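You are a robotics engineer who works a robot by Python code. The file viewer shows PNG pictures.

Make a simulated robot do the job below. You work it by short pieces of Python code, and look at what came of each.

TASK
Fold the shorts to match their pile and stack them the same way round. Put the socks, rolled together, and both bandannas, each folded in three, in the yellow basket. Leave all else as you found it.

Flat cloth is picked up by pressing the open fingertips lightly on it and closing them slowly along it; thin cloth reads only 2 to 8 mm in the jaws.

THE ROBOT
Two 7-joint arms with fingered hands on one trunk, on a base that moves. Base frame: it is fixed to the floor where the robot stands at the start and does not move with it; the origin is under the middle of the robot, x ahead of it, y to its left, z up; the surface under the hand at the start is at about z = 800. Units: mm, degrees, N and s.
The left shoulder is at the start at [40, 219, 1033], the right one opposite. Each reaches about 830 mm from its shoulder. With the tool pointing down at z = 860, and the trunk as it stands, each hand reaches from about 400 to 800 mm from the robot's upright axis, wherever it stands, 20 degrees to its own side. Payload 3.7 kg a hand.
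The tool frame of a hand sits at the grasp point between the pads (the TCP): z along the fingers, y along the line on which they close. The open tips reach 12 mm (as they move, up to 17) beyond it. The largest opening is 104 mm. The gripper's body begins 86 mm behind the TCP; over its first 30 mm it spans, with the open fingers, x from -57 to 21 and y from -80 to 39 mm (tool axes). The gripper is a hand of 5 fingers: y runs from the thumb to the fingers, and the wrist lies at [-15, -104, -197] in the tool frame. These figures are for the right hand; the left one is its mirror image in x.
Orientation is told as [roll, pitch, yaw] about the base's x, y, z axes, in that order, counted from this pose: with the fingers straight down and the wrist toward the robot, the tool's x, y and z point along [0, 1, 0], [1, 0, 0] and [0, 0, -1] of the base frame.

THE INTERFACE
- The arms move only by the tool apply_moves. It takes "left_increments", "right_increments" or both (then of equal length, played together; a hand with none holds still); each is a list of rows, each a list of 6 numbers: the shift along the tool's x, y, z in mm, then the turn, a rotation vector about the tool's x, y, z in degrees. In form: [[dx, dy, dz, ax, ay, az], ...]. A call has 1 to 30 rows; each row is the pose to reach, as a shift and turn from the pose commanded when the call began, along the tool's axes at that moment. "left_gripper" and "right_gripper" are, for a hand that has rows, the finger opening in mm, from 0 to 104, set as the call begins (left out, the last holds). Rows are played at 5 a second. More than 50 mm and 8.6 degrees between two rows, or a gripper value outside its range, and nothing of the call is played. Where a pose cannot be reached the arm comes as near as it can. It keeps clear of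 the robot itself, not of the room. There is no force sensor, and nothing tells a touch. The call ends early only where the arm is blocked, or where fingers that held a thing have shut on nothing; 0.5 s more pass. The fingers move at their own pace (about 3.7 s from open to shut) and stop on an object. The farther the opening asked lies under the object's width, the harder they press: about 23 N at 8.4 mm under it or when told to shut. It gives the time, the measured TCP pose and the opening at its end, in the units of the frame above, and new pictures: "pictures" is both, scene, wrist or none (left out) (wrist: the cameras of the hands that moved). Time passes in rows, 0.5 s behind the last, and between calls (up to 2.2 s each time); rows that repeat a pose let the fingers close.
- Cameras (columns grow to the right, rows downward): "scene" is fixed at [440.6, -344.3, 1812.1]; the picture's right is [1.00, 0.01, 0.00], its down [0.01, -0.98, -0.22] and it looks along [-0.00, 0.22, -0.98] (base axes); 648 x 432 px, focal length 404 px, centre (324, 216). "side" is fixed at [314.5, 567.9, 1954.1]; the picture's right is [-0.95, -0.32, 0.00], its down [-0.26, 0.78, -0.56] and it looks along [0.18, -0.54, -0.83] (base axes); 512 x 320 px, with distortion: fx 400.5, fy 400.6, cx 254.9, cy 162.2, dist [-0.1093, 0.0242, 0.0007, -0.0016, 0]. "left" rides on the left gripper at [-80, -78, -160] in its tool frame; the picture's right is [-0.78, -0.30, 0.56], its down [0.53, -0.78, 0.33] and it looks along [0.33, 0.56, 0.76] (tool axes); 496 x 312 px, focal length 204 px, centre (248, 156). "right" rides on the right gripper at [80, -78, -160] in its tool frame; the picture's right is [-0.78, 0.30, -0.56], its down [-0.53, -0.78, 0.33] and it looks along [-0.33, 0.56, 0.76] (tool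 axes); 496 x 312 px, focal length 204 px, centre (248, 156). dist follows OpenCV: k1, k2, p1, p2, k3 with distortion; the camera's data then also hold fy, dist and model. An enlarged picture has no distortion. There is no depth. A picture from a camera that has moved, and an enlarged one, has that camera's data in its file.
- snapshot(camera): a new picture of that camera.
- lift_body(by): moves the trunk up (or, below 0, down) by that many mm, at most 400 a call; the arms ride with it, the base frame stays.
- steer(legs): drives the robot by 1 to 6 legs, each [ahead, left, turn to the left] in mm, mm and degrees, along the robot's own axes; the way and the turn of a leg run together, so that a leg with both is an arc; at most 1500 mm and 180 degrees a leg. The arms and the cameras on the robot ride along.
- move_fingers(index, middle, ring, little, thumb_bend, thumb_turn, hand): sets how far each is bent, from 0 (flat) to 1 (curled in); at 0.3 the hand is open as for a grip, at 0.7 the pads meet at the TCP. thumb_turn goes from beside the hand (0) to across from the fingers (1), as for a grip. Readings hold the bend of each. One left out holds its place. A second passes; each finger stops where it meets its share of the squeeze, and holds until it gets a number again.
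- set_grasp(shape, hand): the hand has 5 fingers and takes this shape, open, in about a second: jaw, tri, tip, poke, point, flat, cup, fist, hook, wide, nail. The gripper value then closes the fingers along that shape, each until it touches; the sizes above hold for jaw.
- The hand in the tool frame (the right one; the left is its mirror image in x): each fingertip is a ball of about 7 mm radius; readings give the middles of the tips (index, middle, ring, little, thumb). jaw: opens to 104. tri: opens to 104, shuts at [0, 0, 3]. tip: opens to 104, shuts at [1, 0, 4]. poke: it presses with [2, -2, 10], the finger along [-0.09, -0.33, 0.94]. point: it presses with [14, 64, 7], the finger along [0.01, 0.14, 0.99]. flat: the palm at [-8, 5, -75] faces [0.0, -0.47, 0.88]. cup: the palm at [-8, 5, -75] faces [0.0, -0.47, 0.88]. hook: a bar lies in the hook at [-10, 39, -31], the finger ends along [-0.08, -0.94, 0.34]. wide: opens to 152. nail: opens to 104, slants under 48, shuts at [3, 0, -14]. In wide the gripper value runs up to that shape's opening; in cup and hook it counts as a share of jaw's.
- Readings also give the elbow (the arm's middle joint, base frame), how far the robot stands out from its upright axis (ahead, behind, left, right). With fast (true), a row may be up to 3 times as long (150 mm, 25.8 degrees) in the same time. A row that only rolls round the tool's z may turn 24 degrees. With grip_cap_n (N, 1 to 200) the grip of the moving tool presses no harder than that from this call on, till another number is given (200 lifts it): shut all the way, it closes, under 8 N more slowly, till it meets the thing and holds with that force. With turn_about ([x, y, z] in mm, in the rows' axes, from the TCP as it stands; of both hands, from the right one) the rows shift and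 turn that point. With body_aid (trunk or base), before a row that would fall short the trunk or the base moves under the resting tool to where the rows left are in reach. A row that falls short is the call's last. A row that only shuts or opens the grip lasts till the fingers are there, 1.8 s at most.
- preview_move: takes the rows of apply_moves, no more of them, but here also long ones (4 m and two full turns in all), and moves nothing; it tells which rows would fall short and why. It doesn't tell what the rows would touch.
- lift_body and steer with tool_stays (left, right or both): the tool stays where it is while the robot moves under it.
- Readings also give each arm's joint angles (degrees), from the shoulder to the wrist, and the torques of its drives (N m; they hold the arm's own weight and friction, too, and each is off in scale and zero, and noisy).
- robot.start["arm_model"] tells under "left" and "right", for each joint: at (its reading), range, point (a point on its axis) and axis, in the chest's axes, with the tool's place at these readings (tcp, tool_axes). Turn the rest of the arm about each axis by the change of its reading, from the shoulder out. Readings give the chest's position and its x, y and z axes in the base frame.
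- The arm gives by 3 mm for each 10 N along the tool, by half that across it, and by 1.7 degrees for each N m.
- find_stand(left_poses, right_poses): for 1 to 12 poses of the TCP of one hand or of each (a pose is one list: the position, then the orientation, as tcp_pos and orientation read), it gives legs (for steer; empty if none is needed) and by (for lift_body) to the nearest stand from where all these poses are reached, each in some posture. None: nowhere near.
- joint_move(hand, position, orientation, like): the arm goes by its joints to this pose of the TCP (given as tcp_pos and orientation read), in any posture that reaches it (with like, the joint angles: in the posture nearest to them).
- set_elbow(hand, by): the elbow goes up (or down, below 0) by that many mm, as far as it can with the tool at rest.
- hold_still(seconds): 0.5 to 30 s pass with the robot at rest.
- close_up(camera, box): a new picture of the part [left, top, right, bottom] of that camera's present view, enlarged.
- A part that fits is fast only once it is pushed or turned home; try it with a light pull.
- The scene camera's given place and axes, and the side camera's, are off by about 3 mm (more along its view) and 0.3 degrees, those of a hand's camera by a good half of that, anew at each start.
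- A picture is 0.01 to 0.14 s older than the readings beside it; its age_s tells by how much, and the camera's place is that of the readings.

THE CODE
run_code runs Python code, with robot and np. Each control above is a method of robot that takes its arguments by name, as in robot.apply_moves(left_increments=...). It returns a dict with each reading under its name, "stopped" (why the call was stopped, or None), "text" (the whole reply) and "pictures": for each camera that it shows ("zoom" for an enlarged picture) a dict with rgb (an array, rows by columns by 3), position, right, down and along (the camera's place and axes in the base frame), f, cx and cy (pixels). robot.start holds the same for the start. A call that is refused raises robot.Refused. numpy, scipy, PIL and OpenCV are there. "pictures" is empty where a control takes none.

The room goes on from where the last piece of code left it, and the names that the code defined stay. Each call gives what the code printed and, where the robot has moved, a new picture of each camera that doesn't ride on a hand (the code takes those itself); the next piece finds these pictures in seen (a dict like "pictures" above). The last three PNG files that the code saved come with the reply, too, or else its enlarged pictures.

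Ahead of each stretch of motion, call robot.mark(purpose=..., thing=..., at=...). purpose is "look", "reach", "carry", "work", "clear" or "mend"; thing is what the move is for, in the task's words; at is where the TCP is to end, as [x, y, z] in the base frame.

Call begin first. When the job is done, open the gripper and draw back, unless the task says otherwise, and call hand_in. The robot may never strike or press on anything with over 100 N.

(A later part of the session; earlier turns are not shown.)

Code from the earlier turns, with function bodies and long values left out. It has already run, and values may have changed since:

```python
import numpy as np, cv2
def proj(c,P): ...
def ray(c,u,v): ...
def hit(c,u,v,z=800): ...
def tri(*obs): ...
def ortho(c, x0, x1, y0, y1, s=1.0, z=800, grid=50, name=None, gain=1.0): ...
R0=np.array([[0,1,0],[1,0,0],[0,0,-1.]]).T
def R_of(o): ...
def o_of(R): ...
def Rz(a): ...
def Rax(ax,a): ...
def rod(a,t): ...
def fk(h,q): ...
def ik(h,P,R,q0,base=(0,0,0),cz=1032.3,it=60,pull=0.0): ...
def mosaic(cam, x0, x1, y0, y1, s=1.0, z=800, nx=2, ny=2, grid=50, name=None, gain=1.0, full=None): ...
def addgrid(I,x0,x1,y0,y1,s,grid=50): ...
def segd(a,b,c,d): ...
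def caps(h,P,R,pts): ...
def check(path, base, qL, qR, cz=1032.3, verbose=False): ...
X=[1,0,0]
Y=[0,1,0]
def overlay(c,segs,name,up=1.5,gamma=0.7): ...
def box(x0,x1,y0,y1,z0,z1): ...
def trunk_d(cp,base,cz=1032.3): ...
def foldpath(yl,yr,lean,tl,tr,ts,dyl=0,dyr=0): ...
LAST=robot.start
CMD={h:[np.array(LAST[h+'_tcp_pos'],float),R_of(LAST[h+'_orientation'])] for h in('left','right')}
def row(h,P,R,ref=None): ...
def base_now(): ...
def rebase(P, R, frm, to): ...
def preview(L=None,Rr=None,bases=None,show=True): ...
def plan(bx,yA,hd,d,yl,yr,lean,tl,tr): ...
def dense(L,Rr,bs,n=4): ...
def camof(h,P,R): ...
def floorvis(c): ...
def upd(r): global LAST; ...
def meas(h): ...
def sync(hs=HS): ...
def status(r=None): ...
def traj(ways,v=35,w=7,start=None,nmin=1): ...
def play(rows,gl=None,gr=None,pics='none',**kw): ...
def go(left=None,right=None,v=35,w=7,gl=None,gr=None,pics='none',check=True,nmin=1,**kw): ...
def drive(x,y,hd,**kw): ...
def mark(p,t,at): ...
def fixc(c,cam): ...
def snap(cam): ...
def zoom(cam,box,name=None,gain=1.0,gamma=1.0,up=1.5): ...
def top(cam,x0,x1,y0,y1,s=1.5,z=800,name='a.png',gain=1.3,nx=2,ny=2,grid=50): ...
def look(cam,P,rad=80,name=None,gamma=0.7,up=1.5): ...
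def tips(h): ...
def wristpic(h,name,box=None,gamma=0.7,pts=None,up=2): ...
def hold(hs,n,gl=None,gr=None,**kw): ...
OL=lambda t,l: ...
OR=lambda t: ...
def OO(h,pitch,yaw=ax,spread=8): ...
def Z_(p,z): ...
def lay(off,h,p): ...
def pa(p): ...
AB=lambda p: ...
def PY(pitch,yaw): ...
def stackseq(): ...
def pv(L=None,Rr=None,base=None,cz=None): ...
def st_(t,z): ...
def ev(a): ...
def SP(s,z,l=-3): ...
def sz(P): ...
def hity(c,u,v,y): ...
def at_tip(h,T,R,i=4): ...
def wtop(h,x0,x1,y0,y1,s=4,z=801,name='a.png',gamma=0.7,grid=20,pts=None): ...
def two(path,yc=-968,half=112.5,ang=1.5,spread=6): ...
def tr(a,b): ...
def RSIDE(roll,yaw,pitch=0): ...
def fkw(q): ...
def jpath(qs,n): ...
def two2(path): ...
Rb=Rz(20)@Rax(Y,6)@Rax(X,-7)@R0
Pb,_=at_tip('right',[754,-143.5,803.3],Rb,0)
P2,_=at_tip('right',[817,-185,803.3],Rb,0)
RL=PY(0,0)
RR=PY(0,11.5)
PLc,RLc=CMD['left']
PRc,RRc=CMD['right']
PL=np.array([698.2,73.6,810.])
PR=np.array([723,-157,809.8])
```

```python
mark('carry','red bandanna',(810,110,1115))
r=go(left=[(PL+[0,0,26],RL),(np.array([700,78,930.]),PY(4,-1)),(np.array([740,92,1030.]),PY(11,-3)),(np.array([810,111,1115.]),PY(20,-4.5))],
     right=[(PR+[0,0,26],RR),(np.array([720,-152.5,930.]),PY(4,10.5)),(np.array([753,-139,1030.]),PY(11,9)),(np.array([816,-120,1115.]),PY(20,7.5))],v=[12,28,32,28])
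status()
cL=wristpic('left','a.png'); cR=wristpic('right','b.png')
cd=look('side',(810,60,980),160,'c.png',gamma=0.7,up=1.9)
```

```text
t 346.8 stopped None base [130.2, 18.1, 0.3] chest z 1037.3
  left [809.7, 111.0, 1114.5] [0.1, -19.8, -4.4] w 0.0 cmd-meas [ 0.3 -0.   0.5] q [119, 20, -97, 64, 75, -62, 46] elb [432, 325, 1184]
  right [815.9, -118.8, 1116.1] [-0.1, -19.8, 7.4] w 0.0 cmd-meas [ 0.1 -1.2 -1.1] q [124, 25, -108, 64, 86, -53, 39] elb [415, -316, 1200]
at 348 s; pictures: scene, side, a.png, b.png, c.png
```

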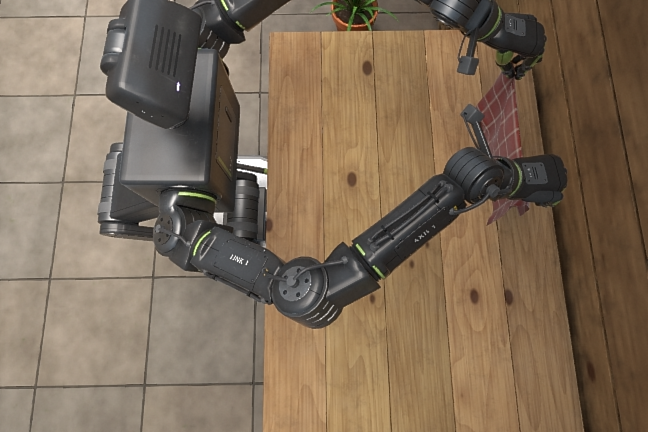

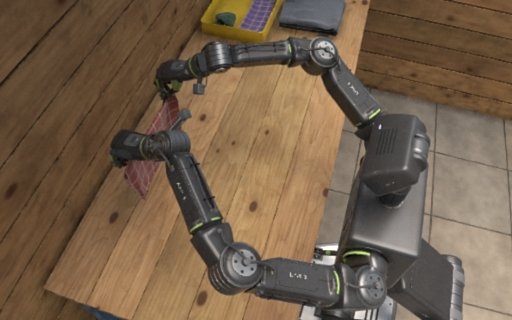

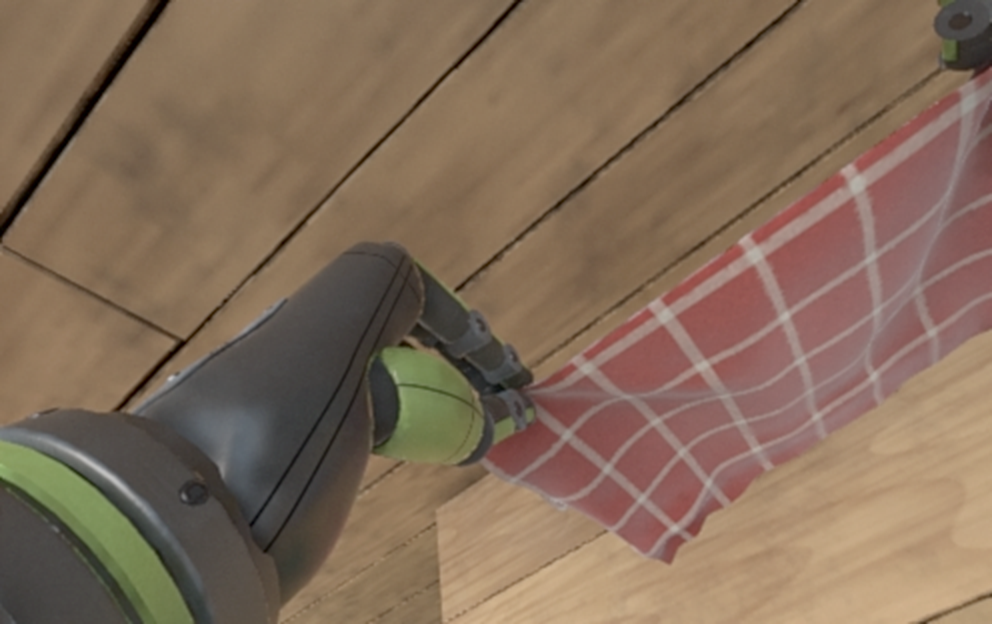

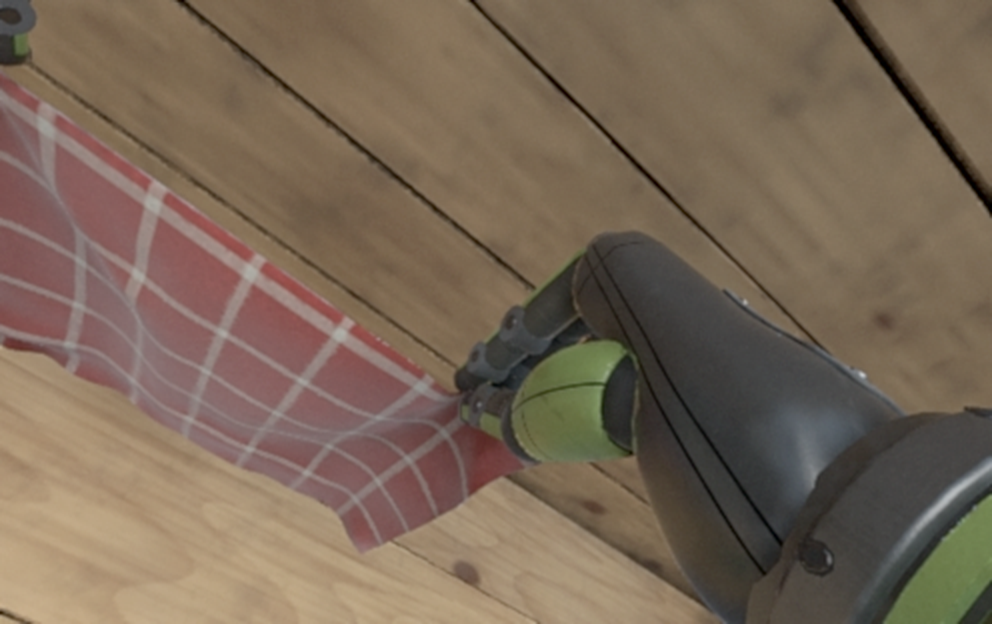

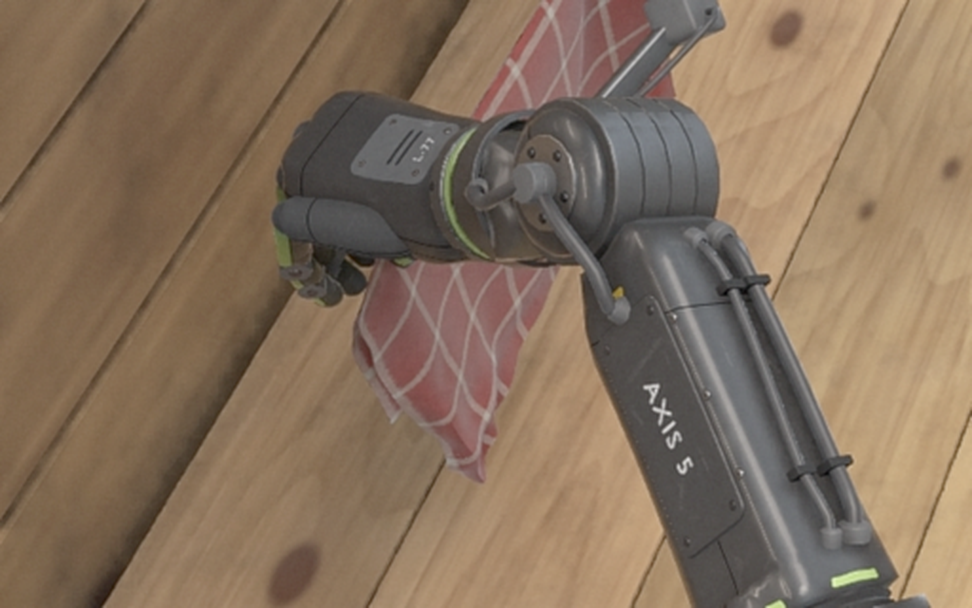

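```python
cd=look('side',(815,140,945),60,'a.png',gamma=0.6,up=1.9)
cL=wristpic('left','b.png',box=[240,215,380,300],up=2)
cs=look('scene',(815,130,945),70,'c.png',gamma=0.6)
```

```text
at 349 s; pictures: a.png, b.png, c.png
```

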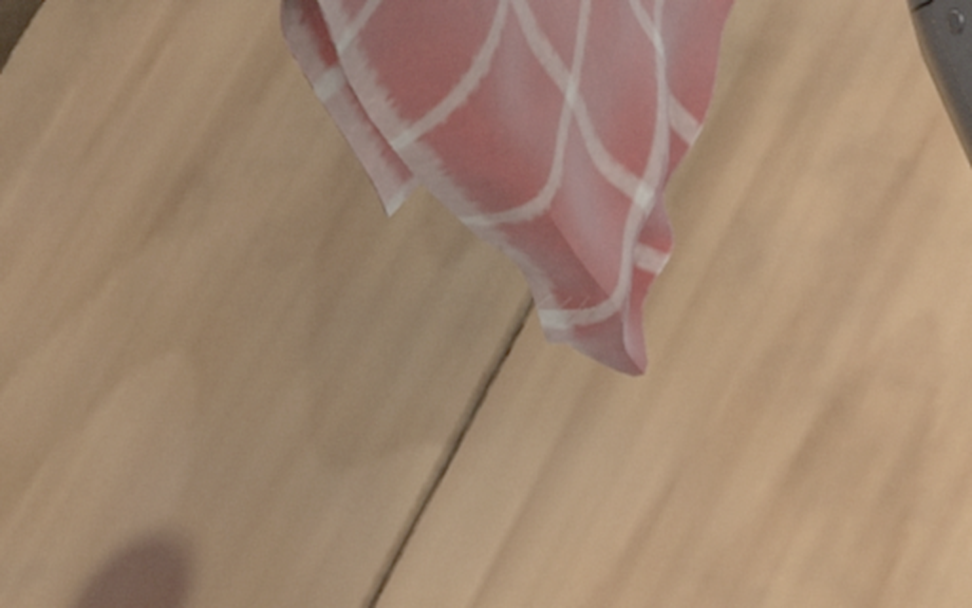

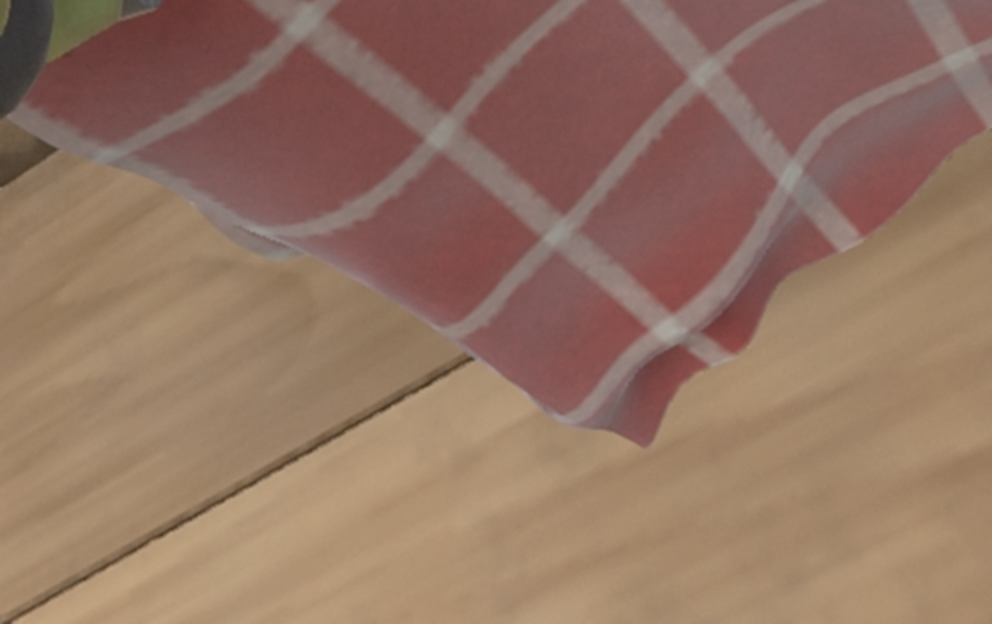

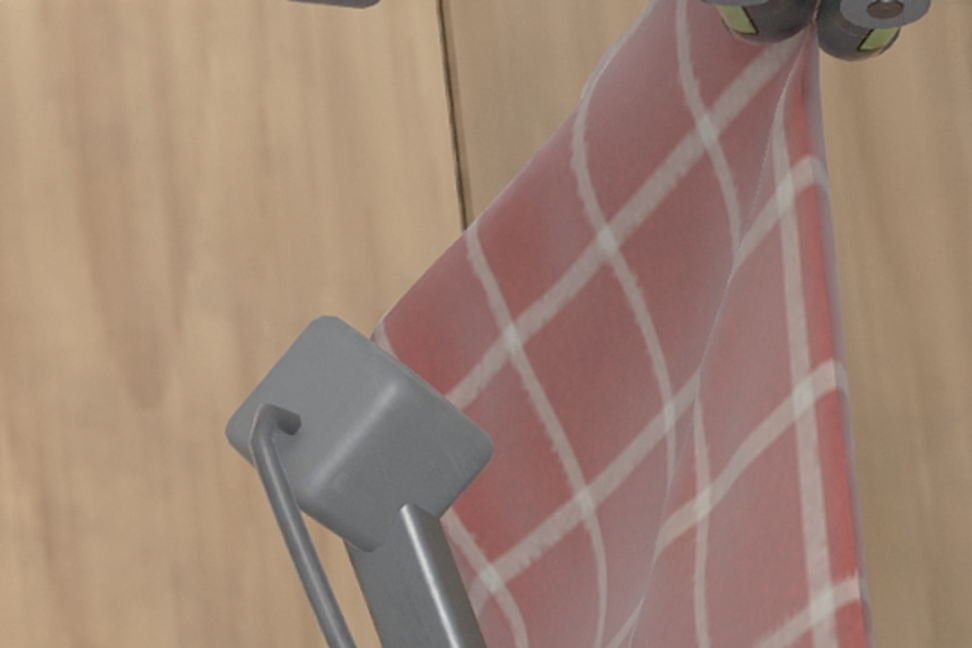

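```python
mark('carry','red bandanna',(848,-853,1115))
drive(165,-945,0); status()
cL=wristpic('left','a.png'); cR=wristpic('right','b.png')
cd=look('side',(860,-970,900),230,'c.png',gamma=0.7,up=1.9)
```

```text
t 354.0 stopped None base [165.1, -941.2, 0.0] chest z 1037.2
  left [848.2, -848.3, 1115.1] [0.0, -19.9, -4.5] w 0.0 cmd-meas [0. 0. 0.] q [119, 20, -97, 64, 75, -62, 46] elb [470, -634, 1184]
  right [852.7, -1077.8, 1116.5] [-0.2, -20.2, 7.3] w 0.0 cmd-meas [0. 0. 0.] q [124, 25, -108, 65, 86, -53, 39] elb [452, -1277, 1201]
at 356 s; pictures: scene, side, a.png, b.png, c.png
```

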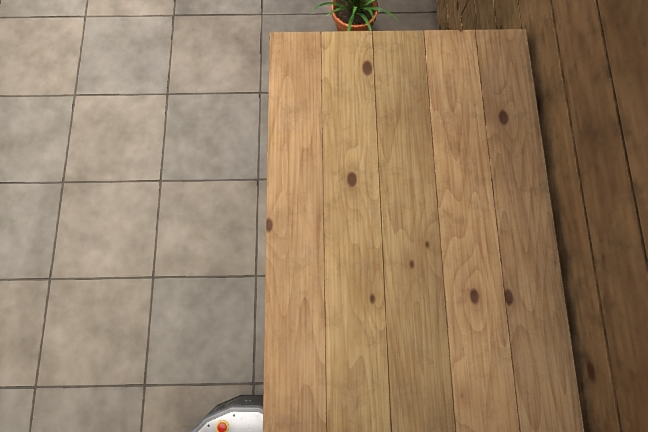

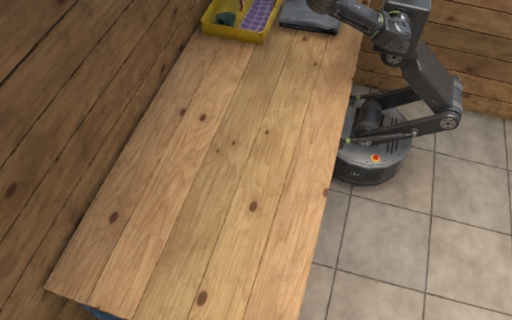

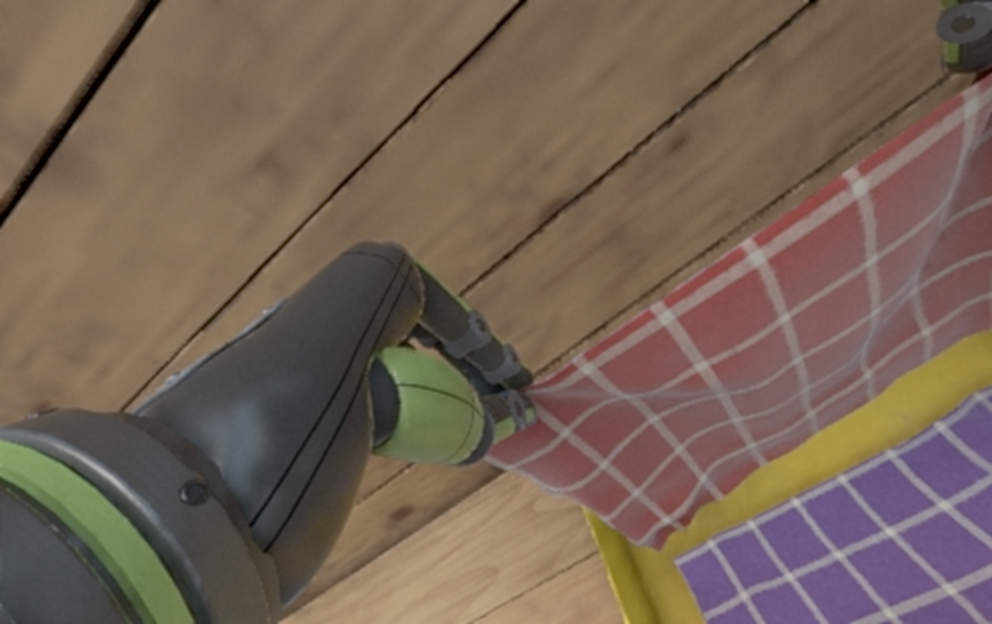

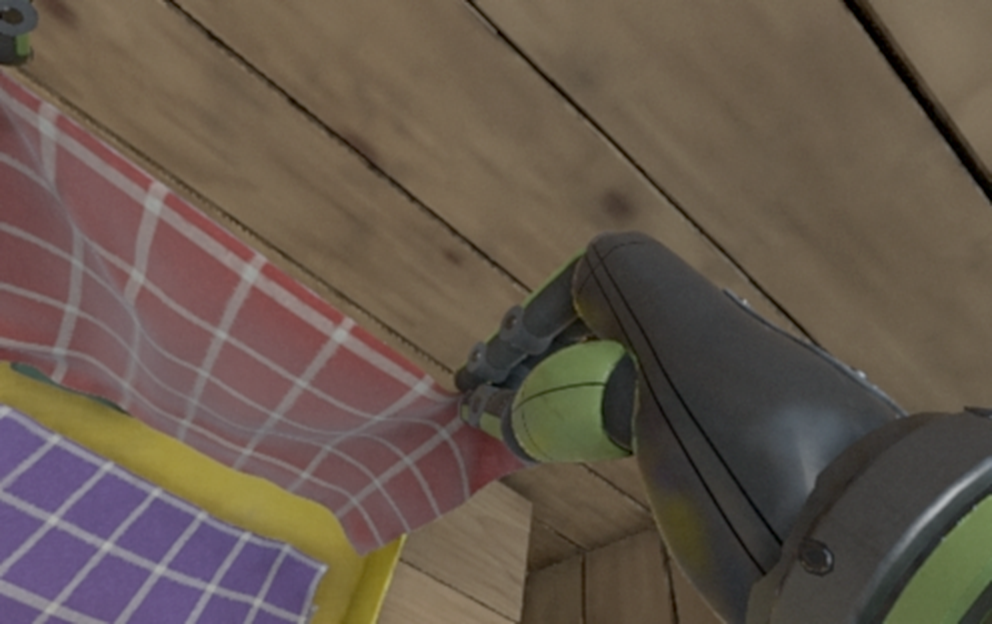

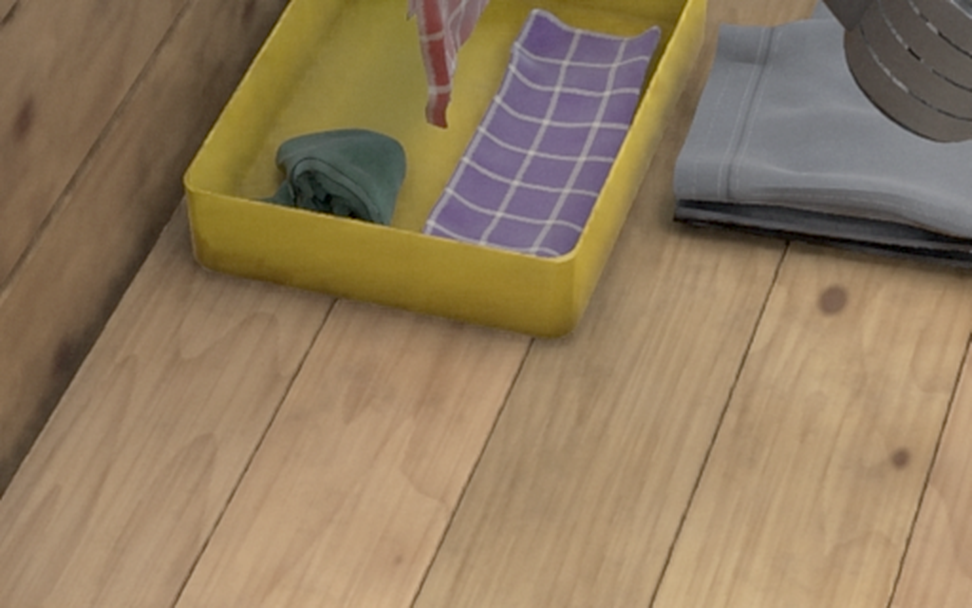

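```python
w1=two([(862,1055,16),(855,1017,13),(831,1001,11),(790,965,7),(756,932,3)],half=115.2,ang=1.8)
mark('work','red bandanna',w1['left'][-1][0])
r=go(**w1,v=[25,14,12,14,12])
status()
cL=wristpic('left','a.png'); cR=wristpic('right','b.png')
cd=look('side',(810,-930,850),140,'c.png',gamma=0.7,up=1.9)
```

```text
t 360.1 stopped None base [165.1, -941.2, 0.0] chest z 1037.3
  left [752.1, -853.9, 931.4] [-0.2, -2.9, -4.3] w 0.0 cmd-meas [0.3 1.  0.6] q [110, 29, -102, 91, 72, -66, 64] elb [473, -586, 1132]
  right [759.4, -1084.8, 931.8] [0.0, -3.0, 8.0] w 0.0 cmd-meas [0.2 1.7 0.2] q [118, 35, -114, 92, 80, -55, 55] elb [447, -1329, 1157]
at 360 s; pictures: scene, side, a.png, b.png, c.png
```

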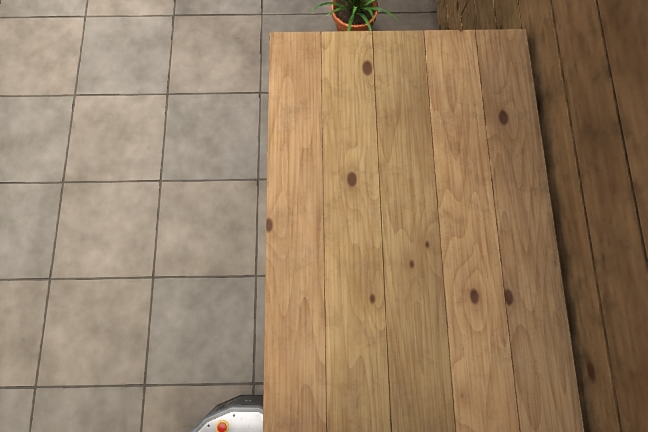

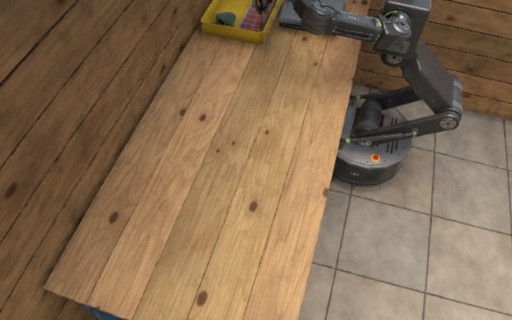

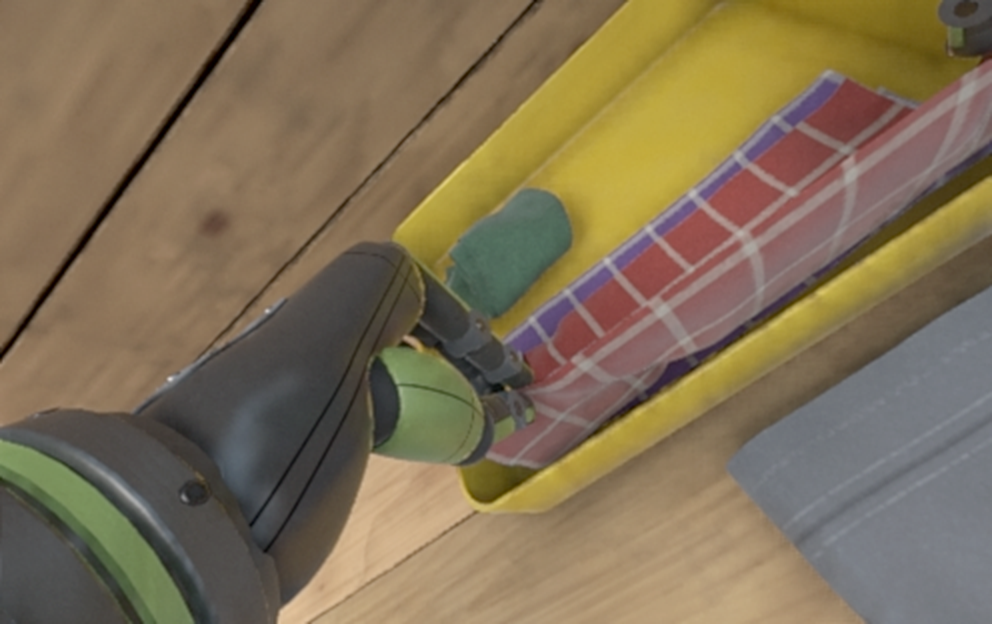

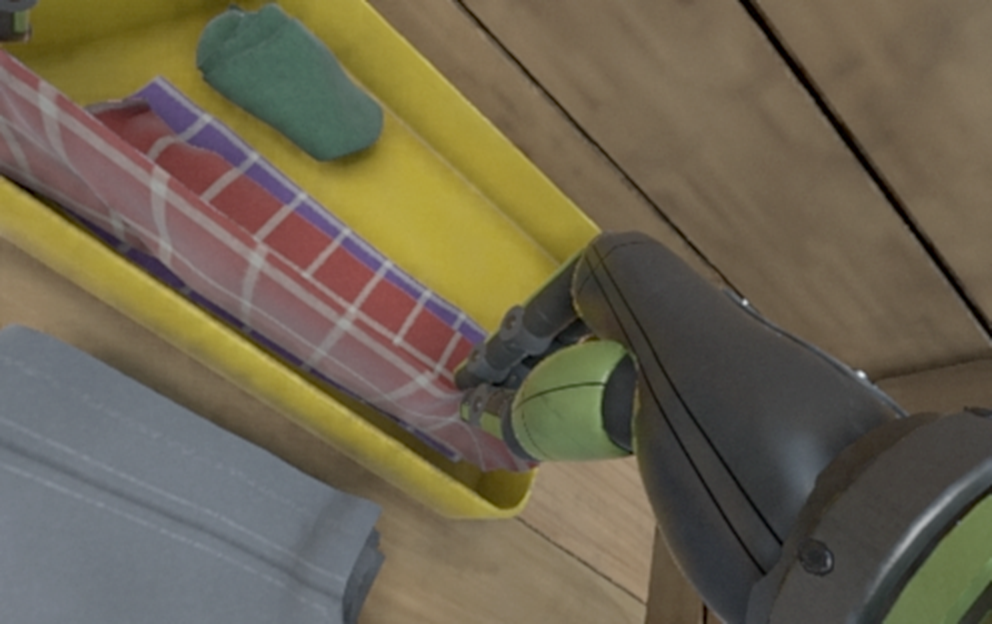

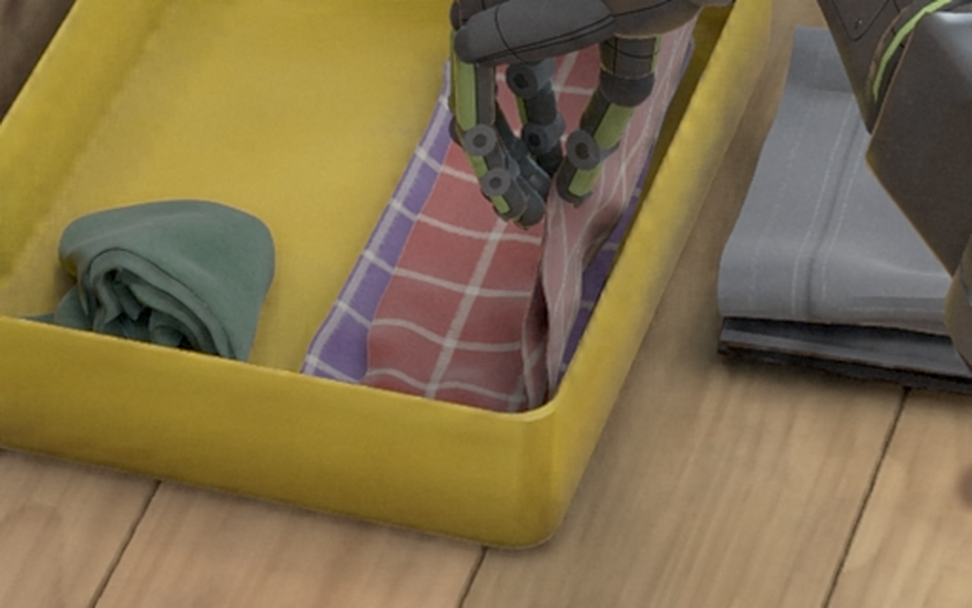

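```python
for u,v in [(548,342),(578,305),(617,273),(657,239),(702,202),(748,164),(797,126),(843,79)]: print('L',np.round(hit(cL,u/2,v/2,812)))
for u,v in [(176,138),(237,168),(287,207),(334,242),(375,277),(417,303),(457,335)]: print('R',np.round(hit(cR,u/2,v/2,812)))
cR2=wristpic('right','a.png',box=[25,25,135,100],gamma=0.6)
cd=look('side',(790,-860,840),70,'b.png',gamma=0.6,up=1.9)
top('side',720,900,-1100,-800,s=3,z=812,name='c.png',nx=1,ny=1,grid=20,gain=1.7)
```

```text
L [ 833. -851.  812.]
L [ 845. -887.  812.]
L [ 848. -926.  812.]
L [ 851. -965.  812.]
L [  854. -1005.   812.]
L [  857. -1043.   812.]
L [  858. -1080.   812.]
L [  866. -1119.   812.]
R [ 834. -857.  812.]
R [ 846. -892.  812.]
R [ 847. -933.  812.]
R [ 849. -972.  812.]
R [  848. -1012.   812.]
R [  854. -1050.   812.]
R [  855. -1092.   812.]
at 360 s; pictures: a.png, b.png, c.png
```

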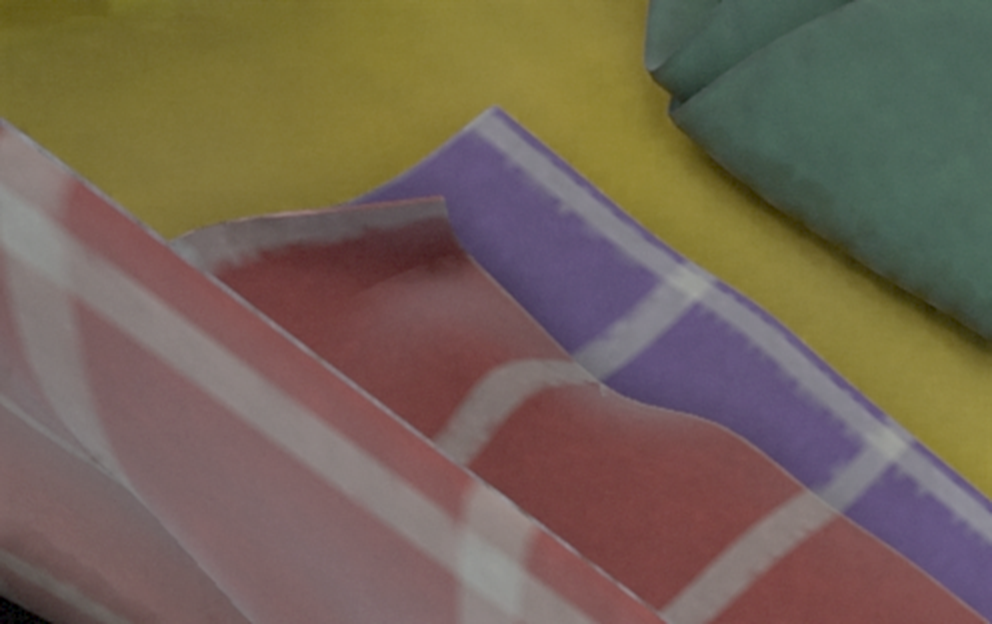

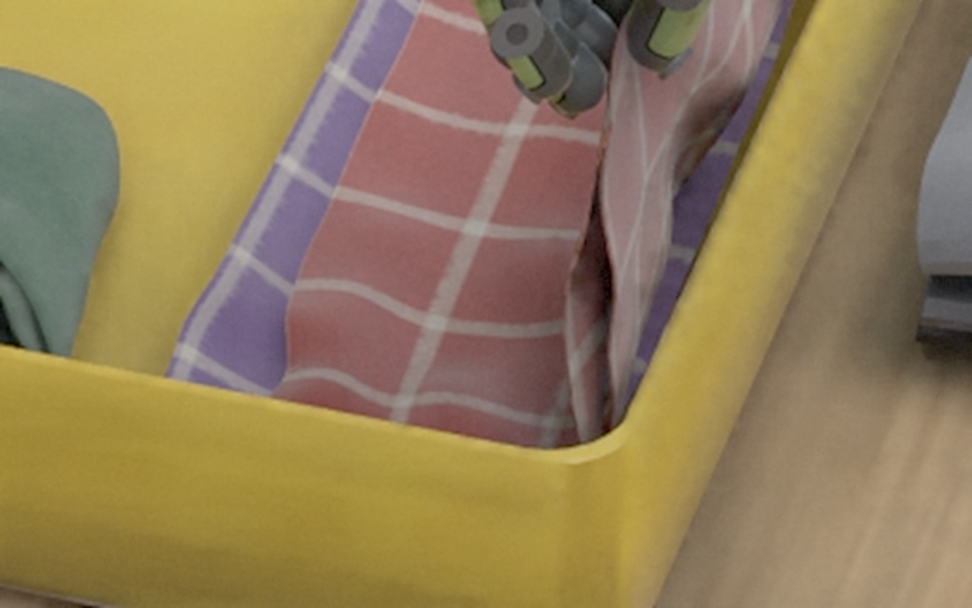

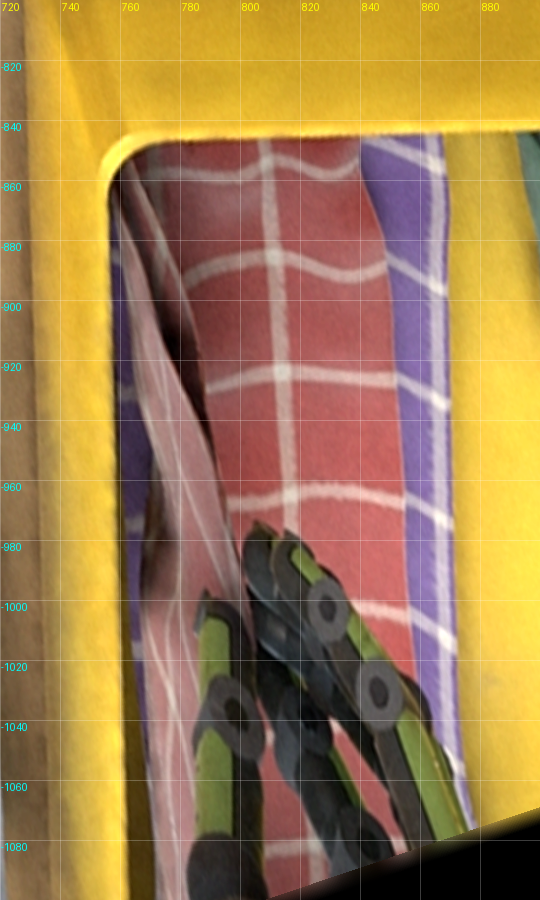

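```python
w2={'left':[],'right':[]}
for (x,z,pt),yc in zip([(765,922,2),(790,905,0),(825,873,-4),(848,847,-8),(858,835,-10)],[-968.5,-968,-967,-965.5,-965]):
    q=two([(x,z,pt)],yc=yc,half=115.2,ang=2.2); w2['left']+=q['left']; w2['right']+=q['right']
print(pv(w2['left'],w2['right']))
mark('work','red bandanna',w2['left'][-1][0])
r=go(**w2,v=[8,12,13,12,8])
status()
cL=wristpic('left','a.png'); cR=wristpic('right','b.png')
cd=look('side',(810,-900,830),110,'c.png',gamma=0.6,up=1.9)
```

```text
[]
t 363.4 stopped None base [165.1, -941.2, 0.0] chest z 1037.3
  left [854.2, -851.6, 834.5] [-0.2, 10.0, -3.9] w 0.0 cmd-meas [-0.6  1.7  0.5] q [94, 7, -99, 37, 86, -64, 29] elb [519, -703, 1056]
  right [862.2, -1081.6, 834.7] [0.1, 10.2, 8.3] w 0.0 cmd-meas [0.2 1.5 0.3] q [96, 12, -107, 36, 99, -60, 18] elb [518, -1205, 1067]
at 363 s; pictures: scene, side, a.png, b.png, c.png
```

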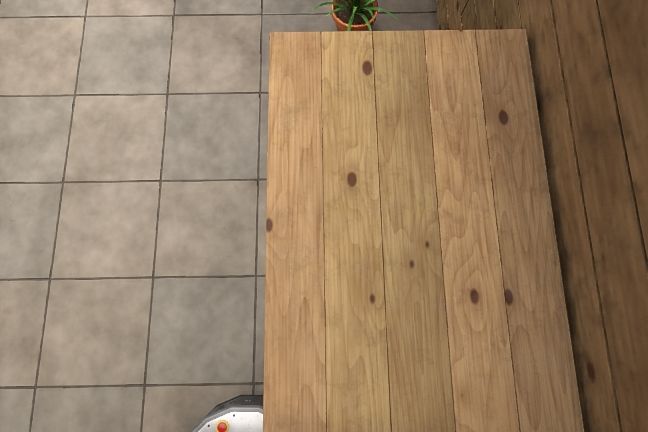

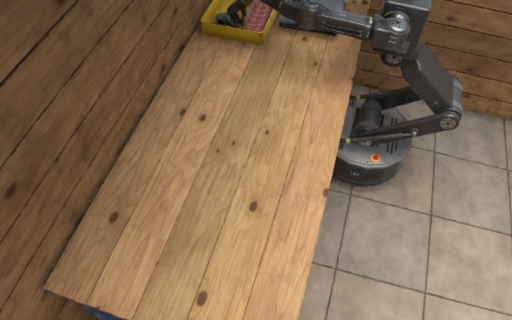

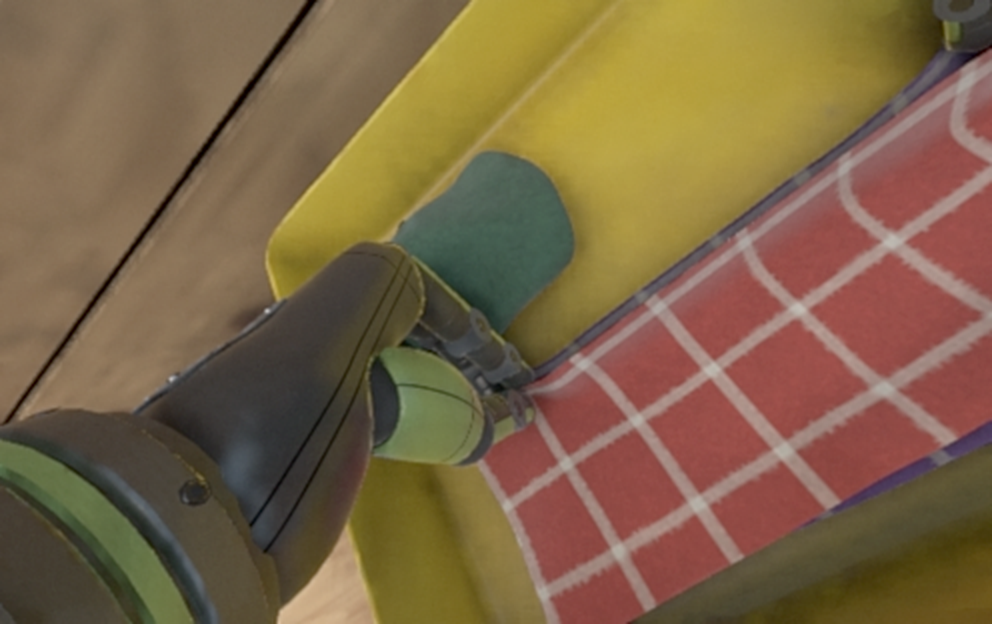

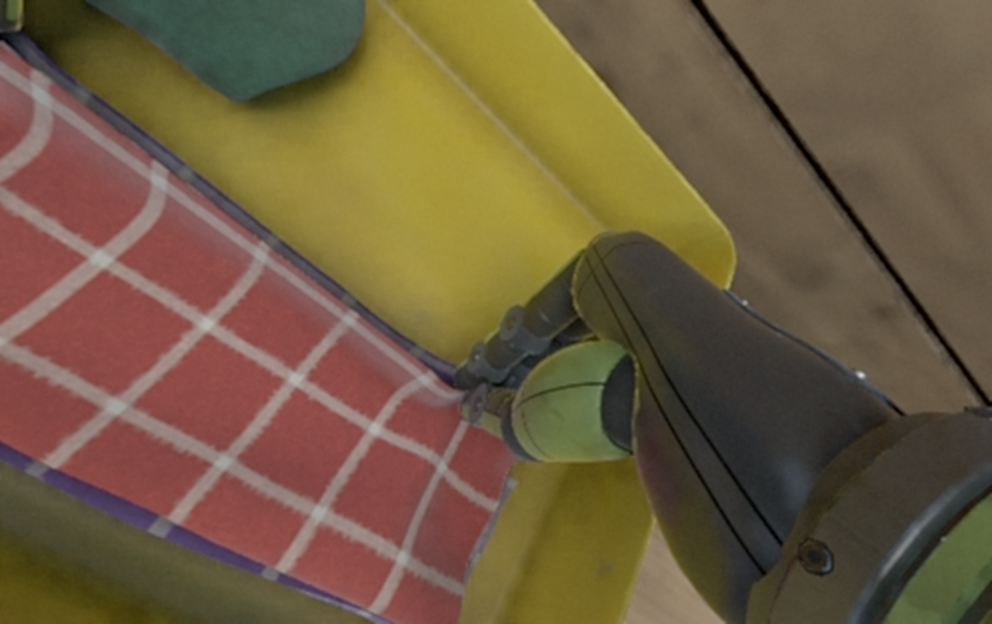

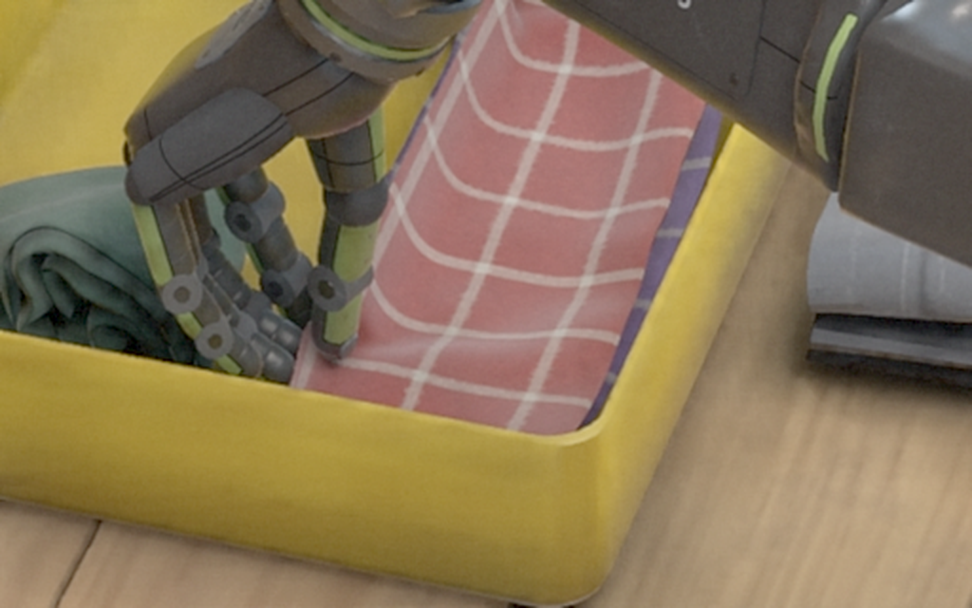

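```python
mark('clear','red bandanna',(790,-850,960))
r=hold(['left','right'],1,gl=18,gr=18)
w3=two([(860,850,-8),(853,893,-3),(795,960,3)],yc=-965.5,half=115.2,ang=2.2)
r=go(**w3,v=[8,20,35])
status()
cL=wristpic('left','a.png'); cR=wristpic('right','b.png')
cd=look('side',(830,-930,830),150,'c.png',gamma=0.6,up=1.9)
```

```text
t 367.4 stopped None base [165.1, -941.2, 0.0] chest z 1037.5
  left [790.4, -851.4, 961.0] [0.0, -3.1, -3.8] w 17.3 cmd-meas [ 0.2  1.  -1. ] q [111, 25, -101, 79, 77, -66, 55] elb [481, -608, 1139]
  right [799.1, -1082.6, 960.1] [0.0, -2.8, 8.1] w 18.2 cmd-meas [ 0.3  2.  -0.1] q [118, 30, -113, 79, 88, -56, 45] elb [461, -1302, 1163]
at 367 s; pictures: scene, side, a.png, b.png, c.png
```

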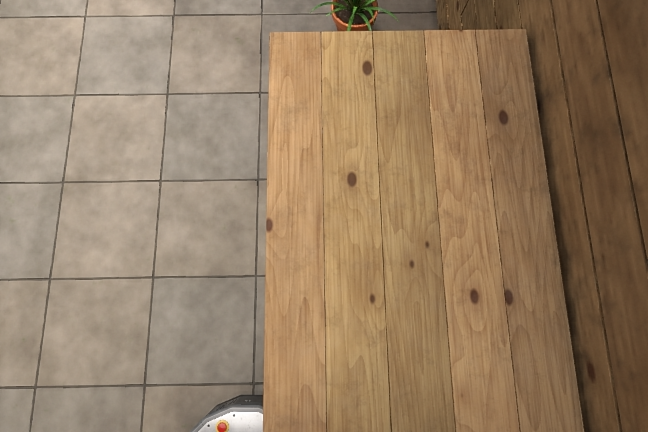

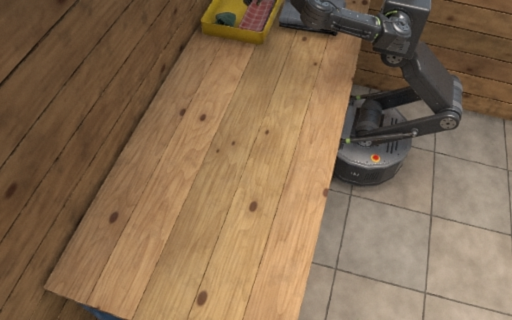

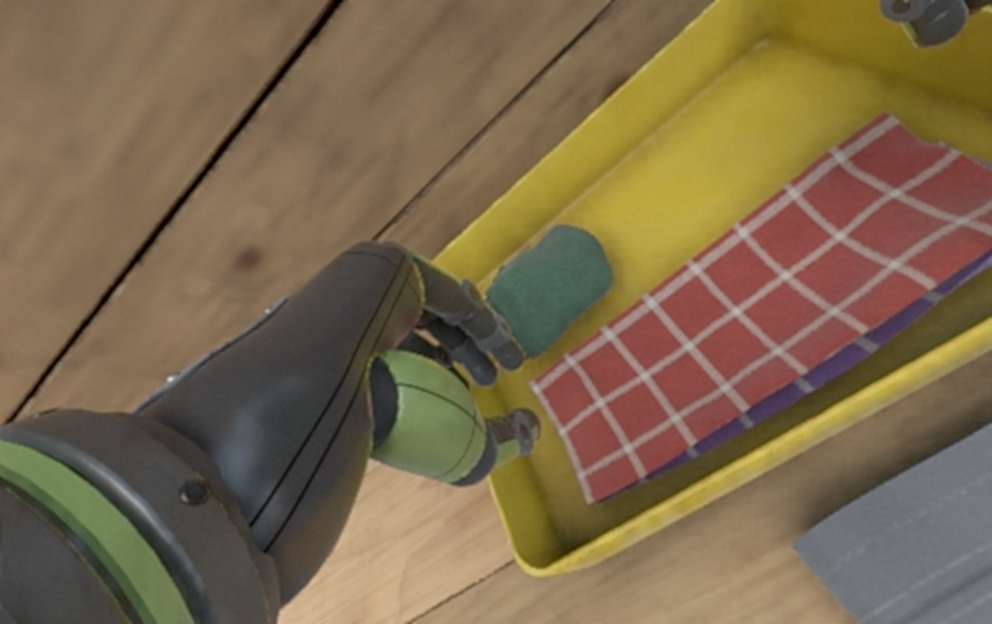

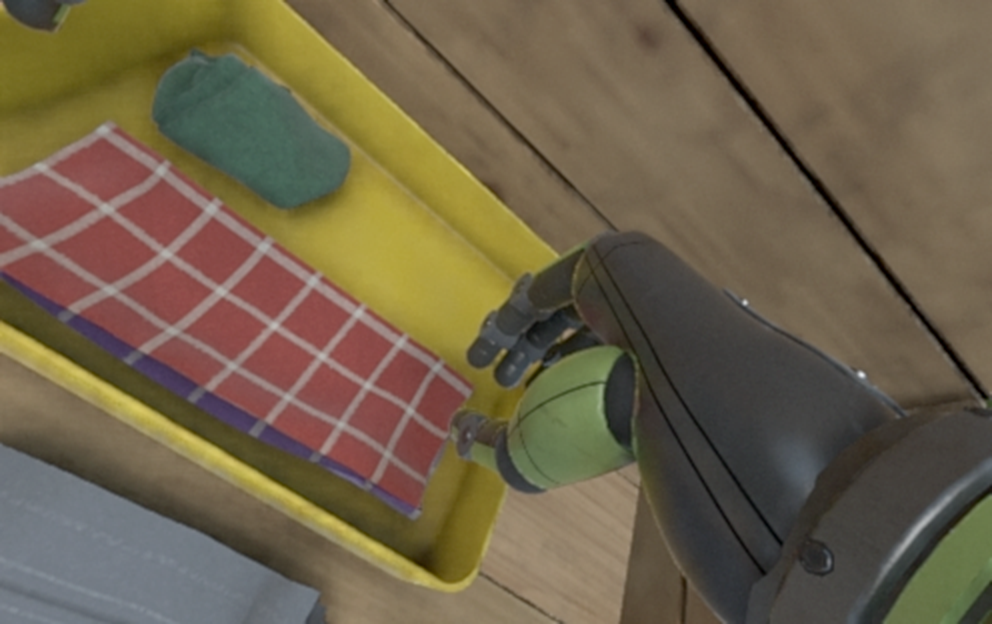

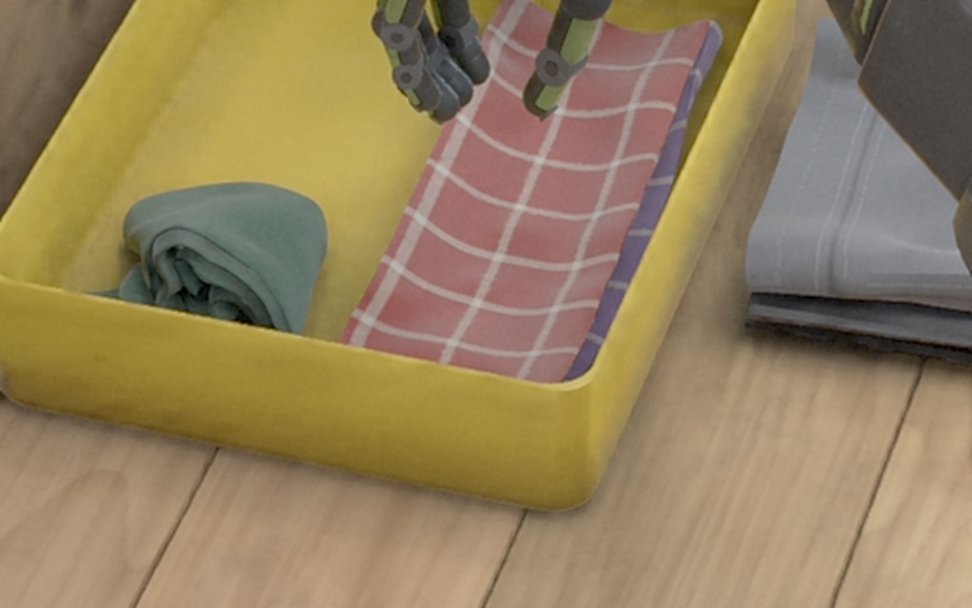

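```python
wtop('left',720,1020,-1170,-770,s=2.2,z=816,name='a.png',grid=50)
wristpic('right','b.png',box=[0,50,110,130],gamma=0.6)
wristpic('left','c.png',box=[390,40,496,150],gamma=0.6)
```

```text
at 367 s; pictures: a.png, b.png, c.png
```

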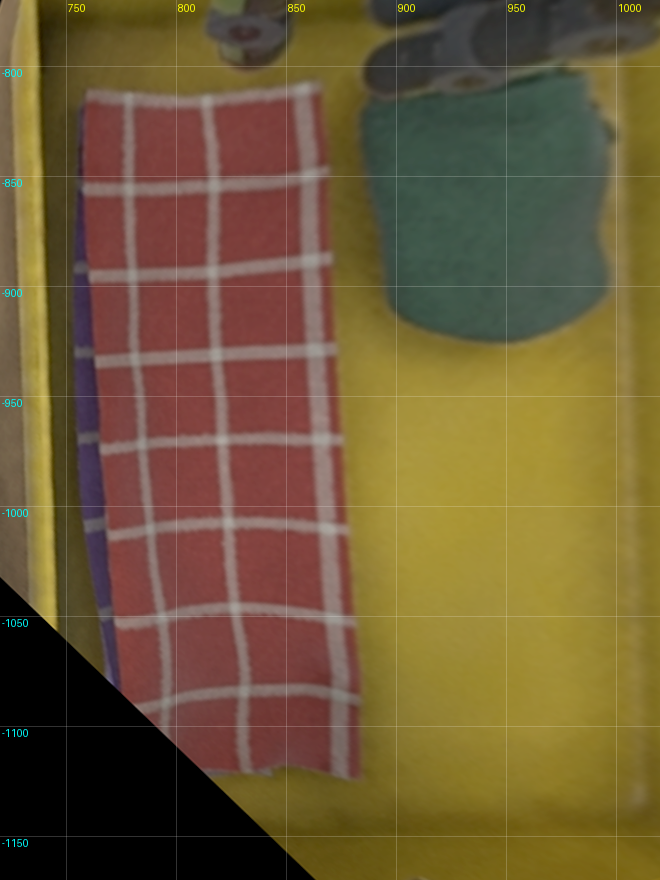

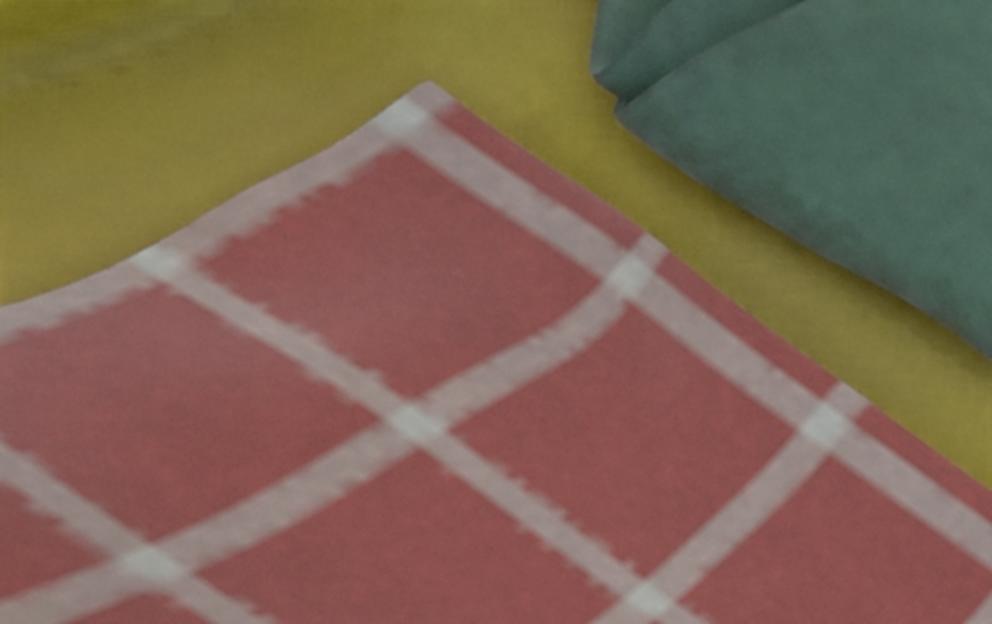

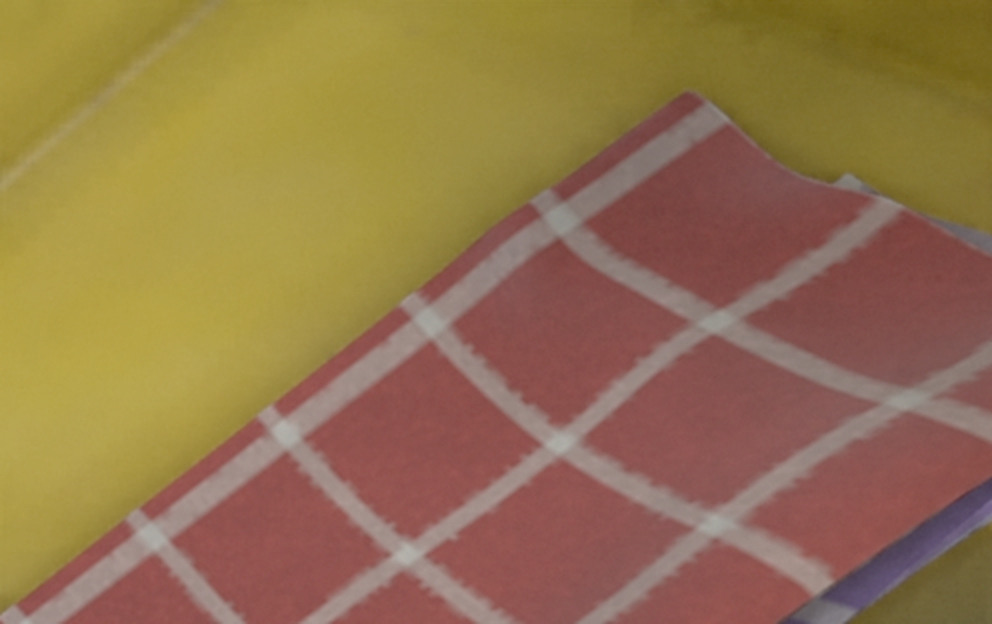

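```python
mark('clear','bandannas',(620,-800,1030))
r=go(left=[(np.array([720,-825,1005.]),PY(6,-5)),(np.array([620,-790,1030.]),PY(6,-6))],right=[(np.array([725,-1088,1005.]),PY(6,7)),(np.array([620,-1095,1030.]),PY(6,6))],v=28,gl=70,gr=70)
status()
wristpic('left','a.png'); wristpic('right','b.png')
cd=look('side',(720,-1000,830),300,'c.png',gamma=0.6,up=1.9)
```

```text
t 369.7 stopped None base [165.1, -941.2, 0.0] chest z 1037.6
  left [620.5, -791.1, 1030.7] [0.0, -6.2, -6.0] w 68.6 cmd-meas [-0.5  1.1 -0.7] q [127, 49, -97, 119, 82, -78, 66] elb [381, -497, 1172]
  right [619.8, -1096.3, 1030.1] [0.1, -5.8, 5.8] w 71.0 cmd-meas [ 0.2  1.3 -0.1] q [139, 48, -112, 119, 87, -70, 67] elb [359, -1383, 1206]
at 370 s; pictures: scene, side, a.png, b.png, c.png
```

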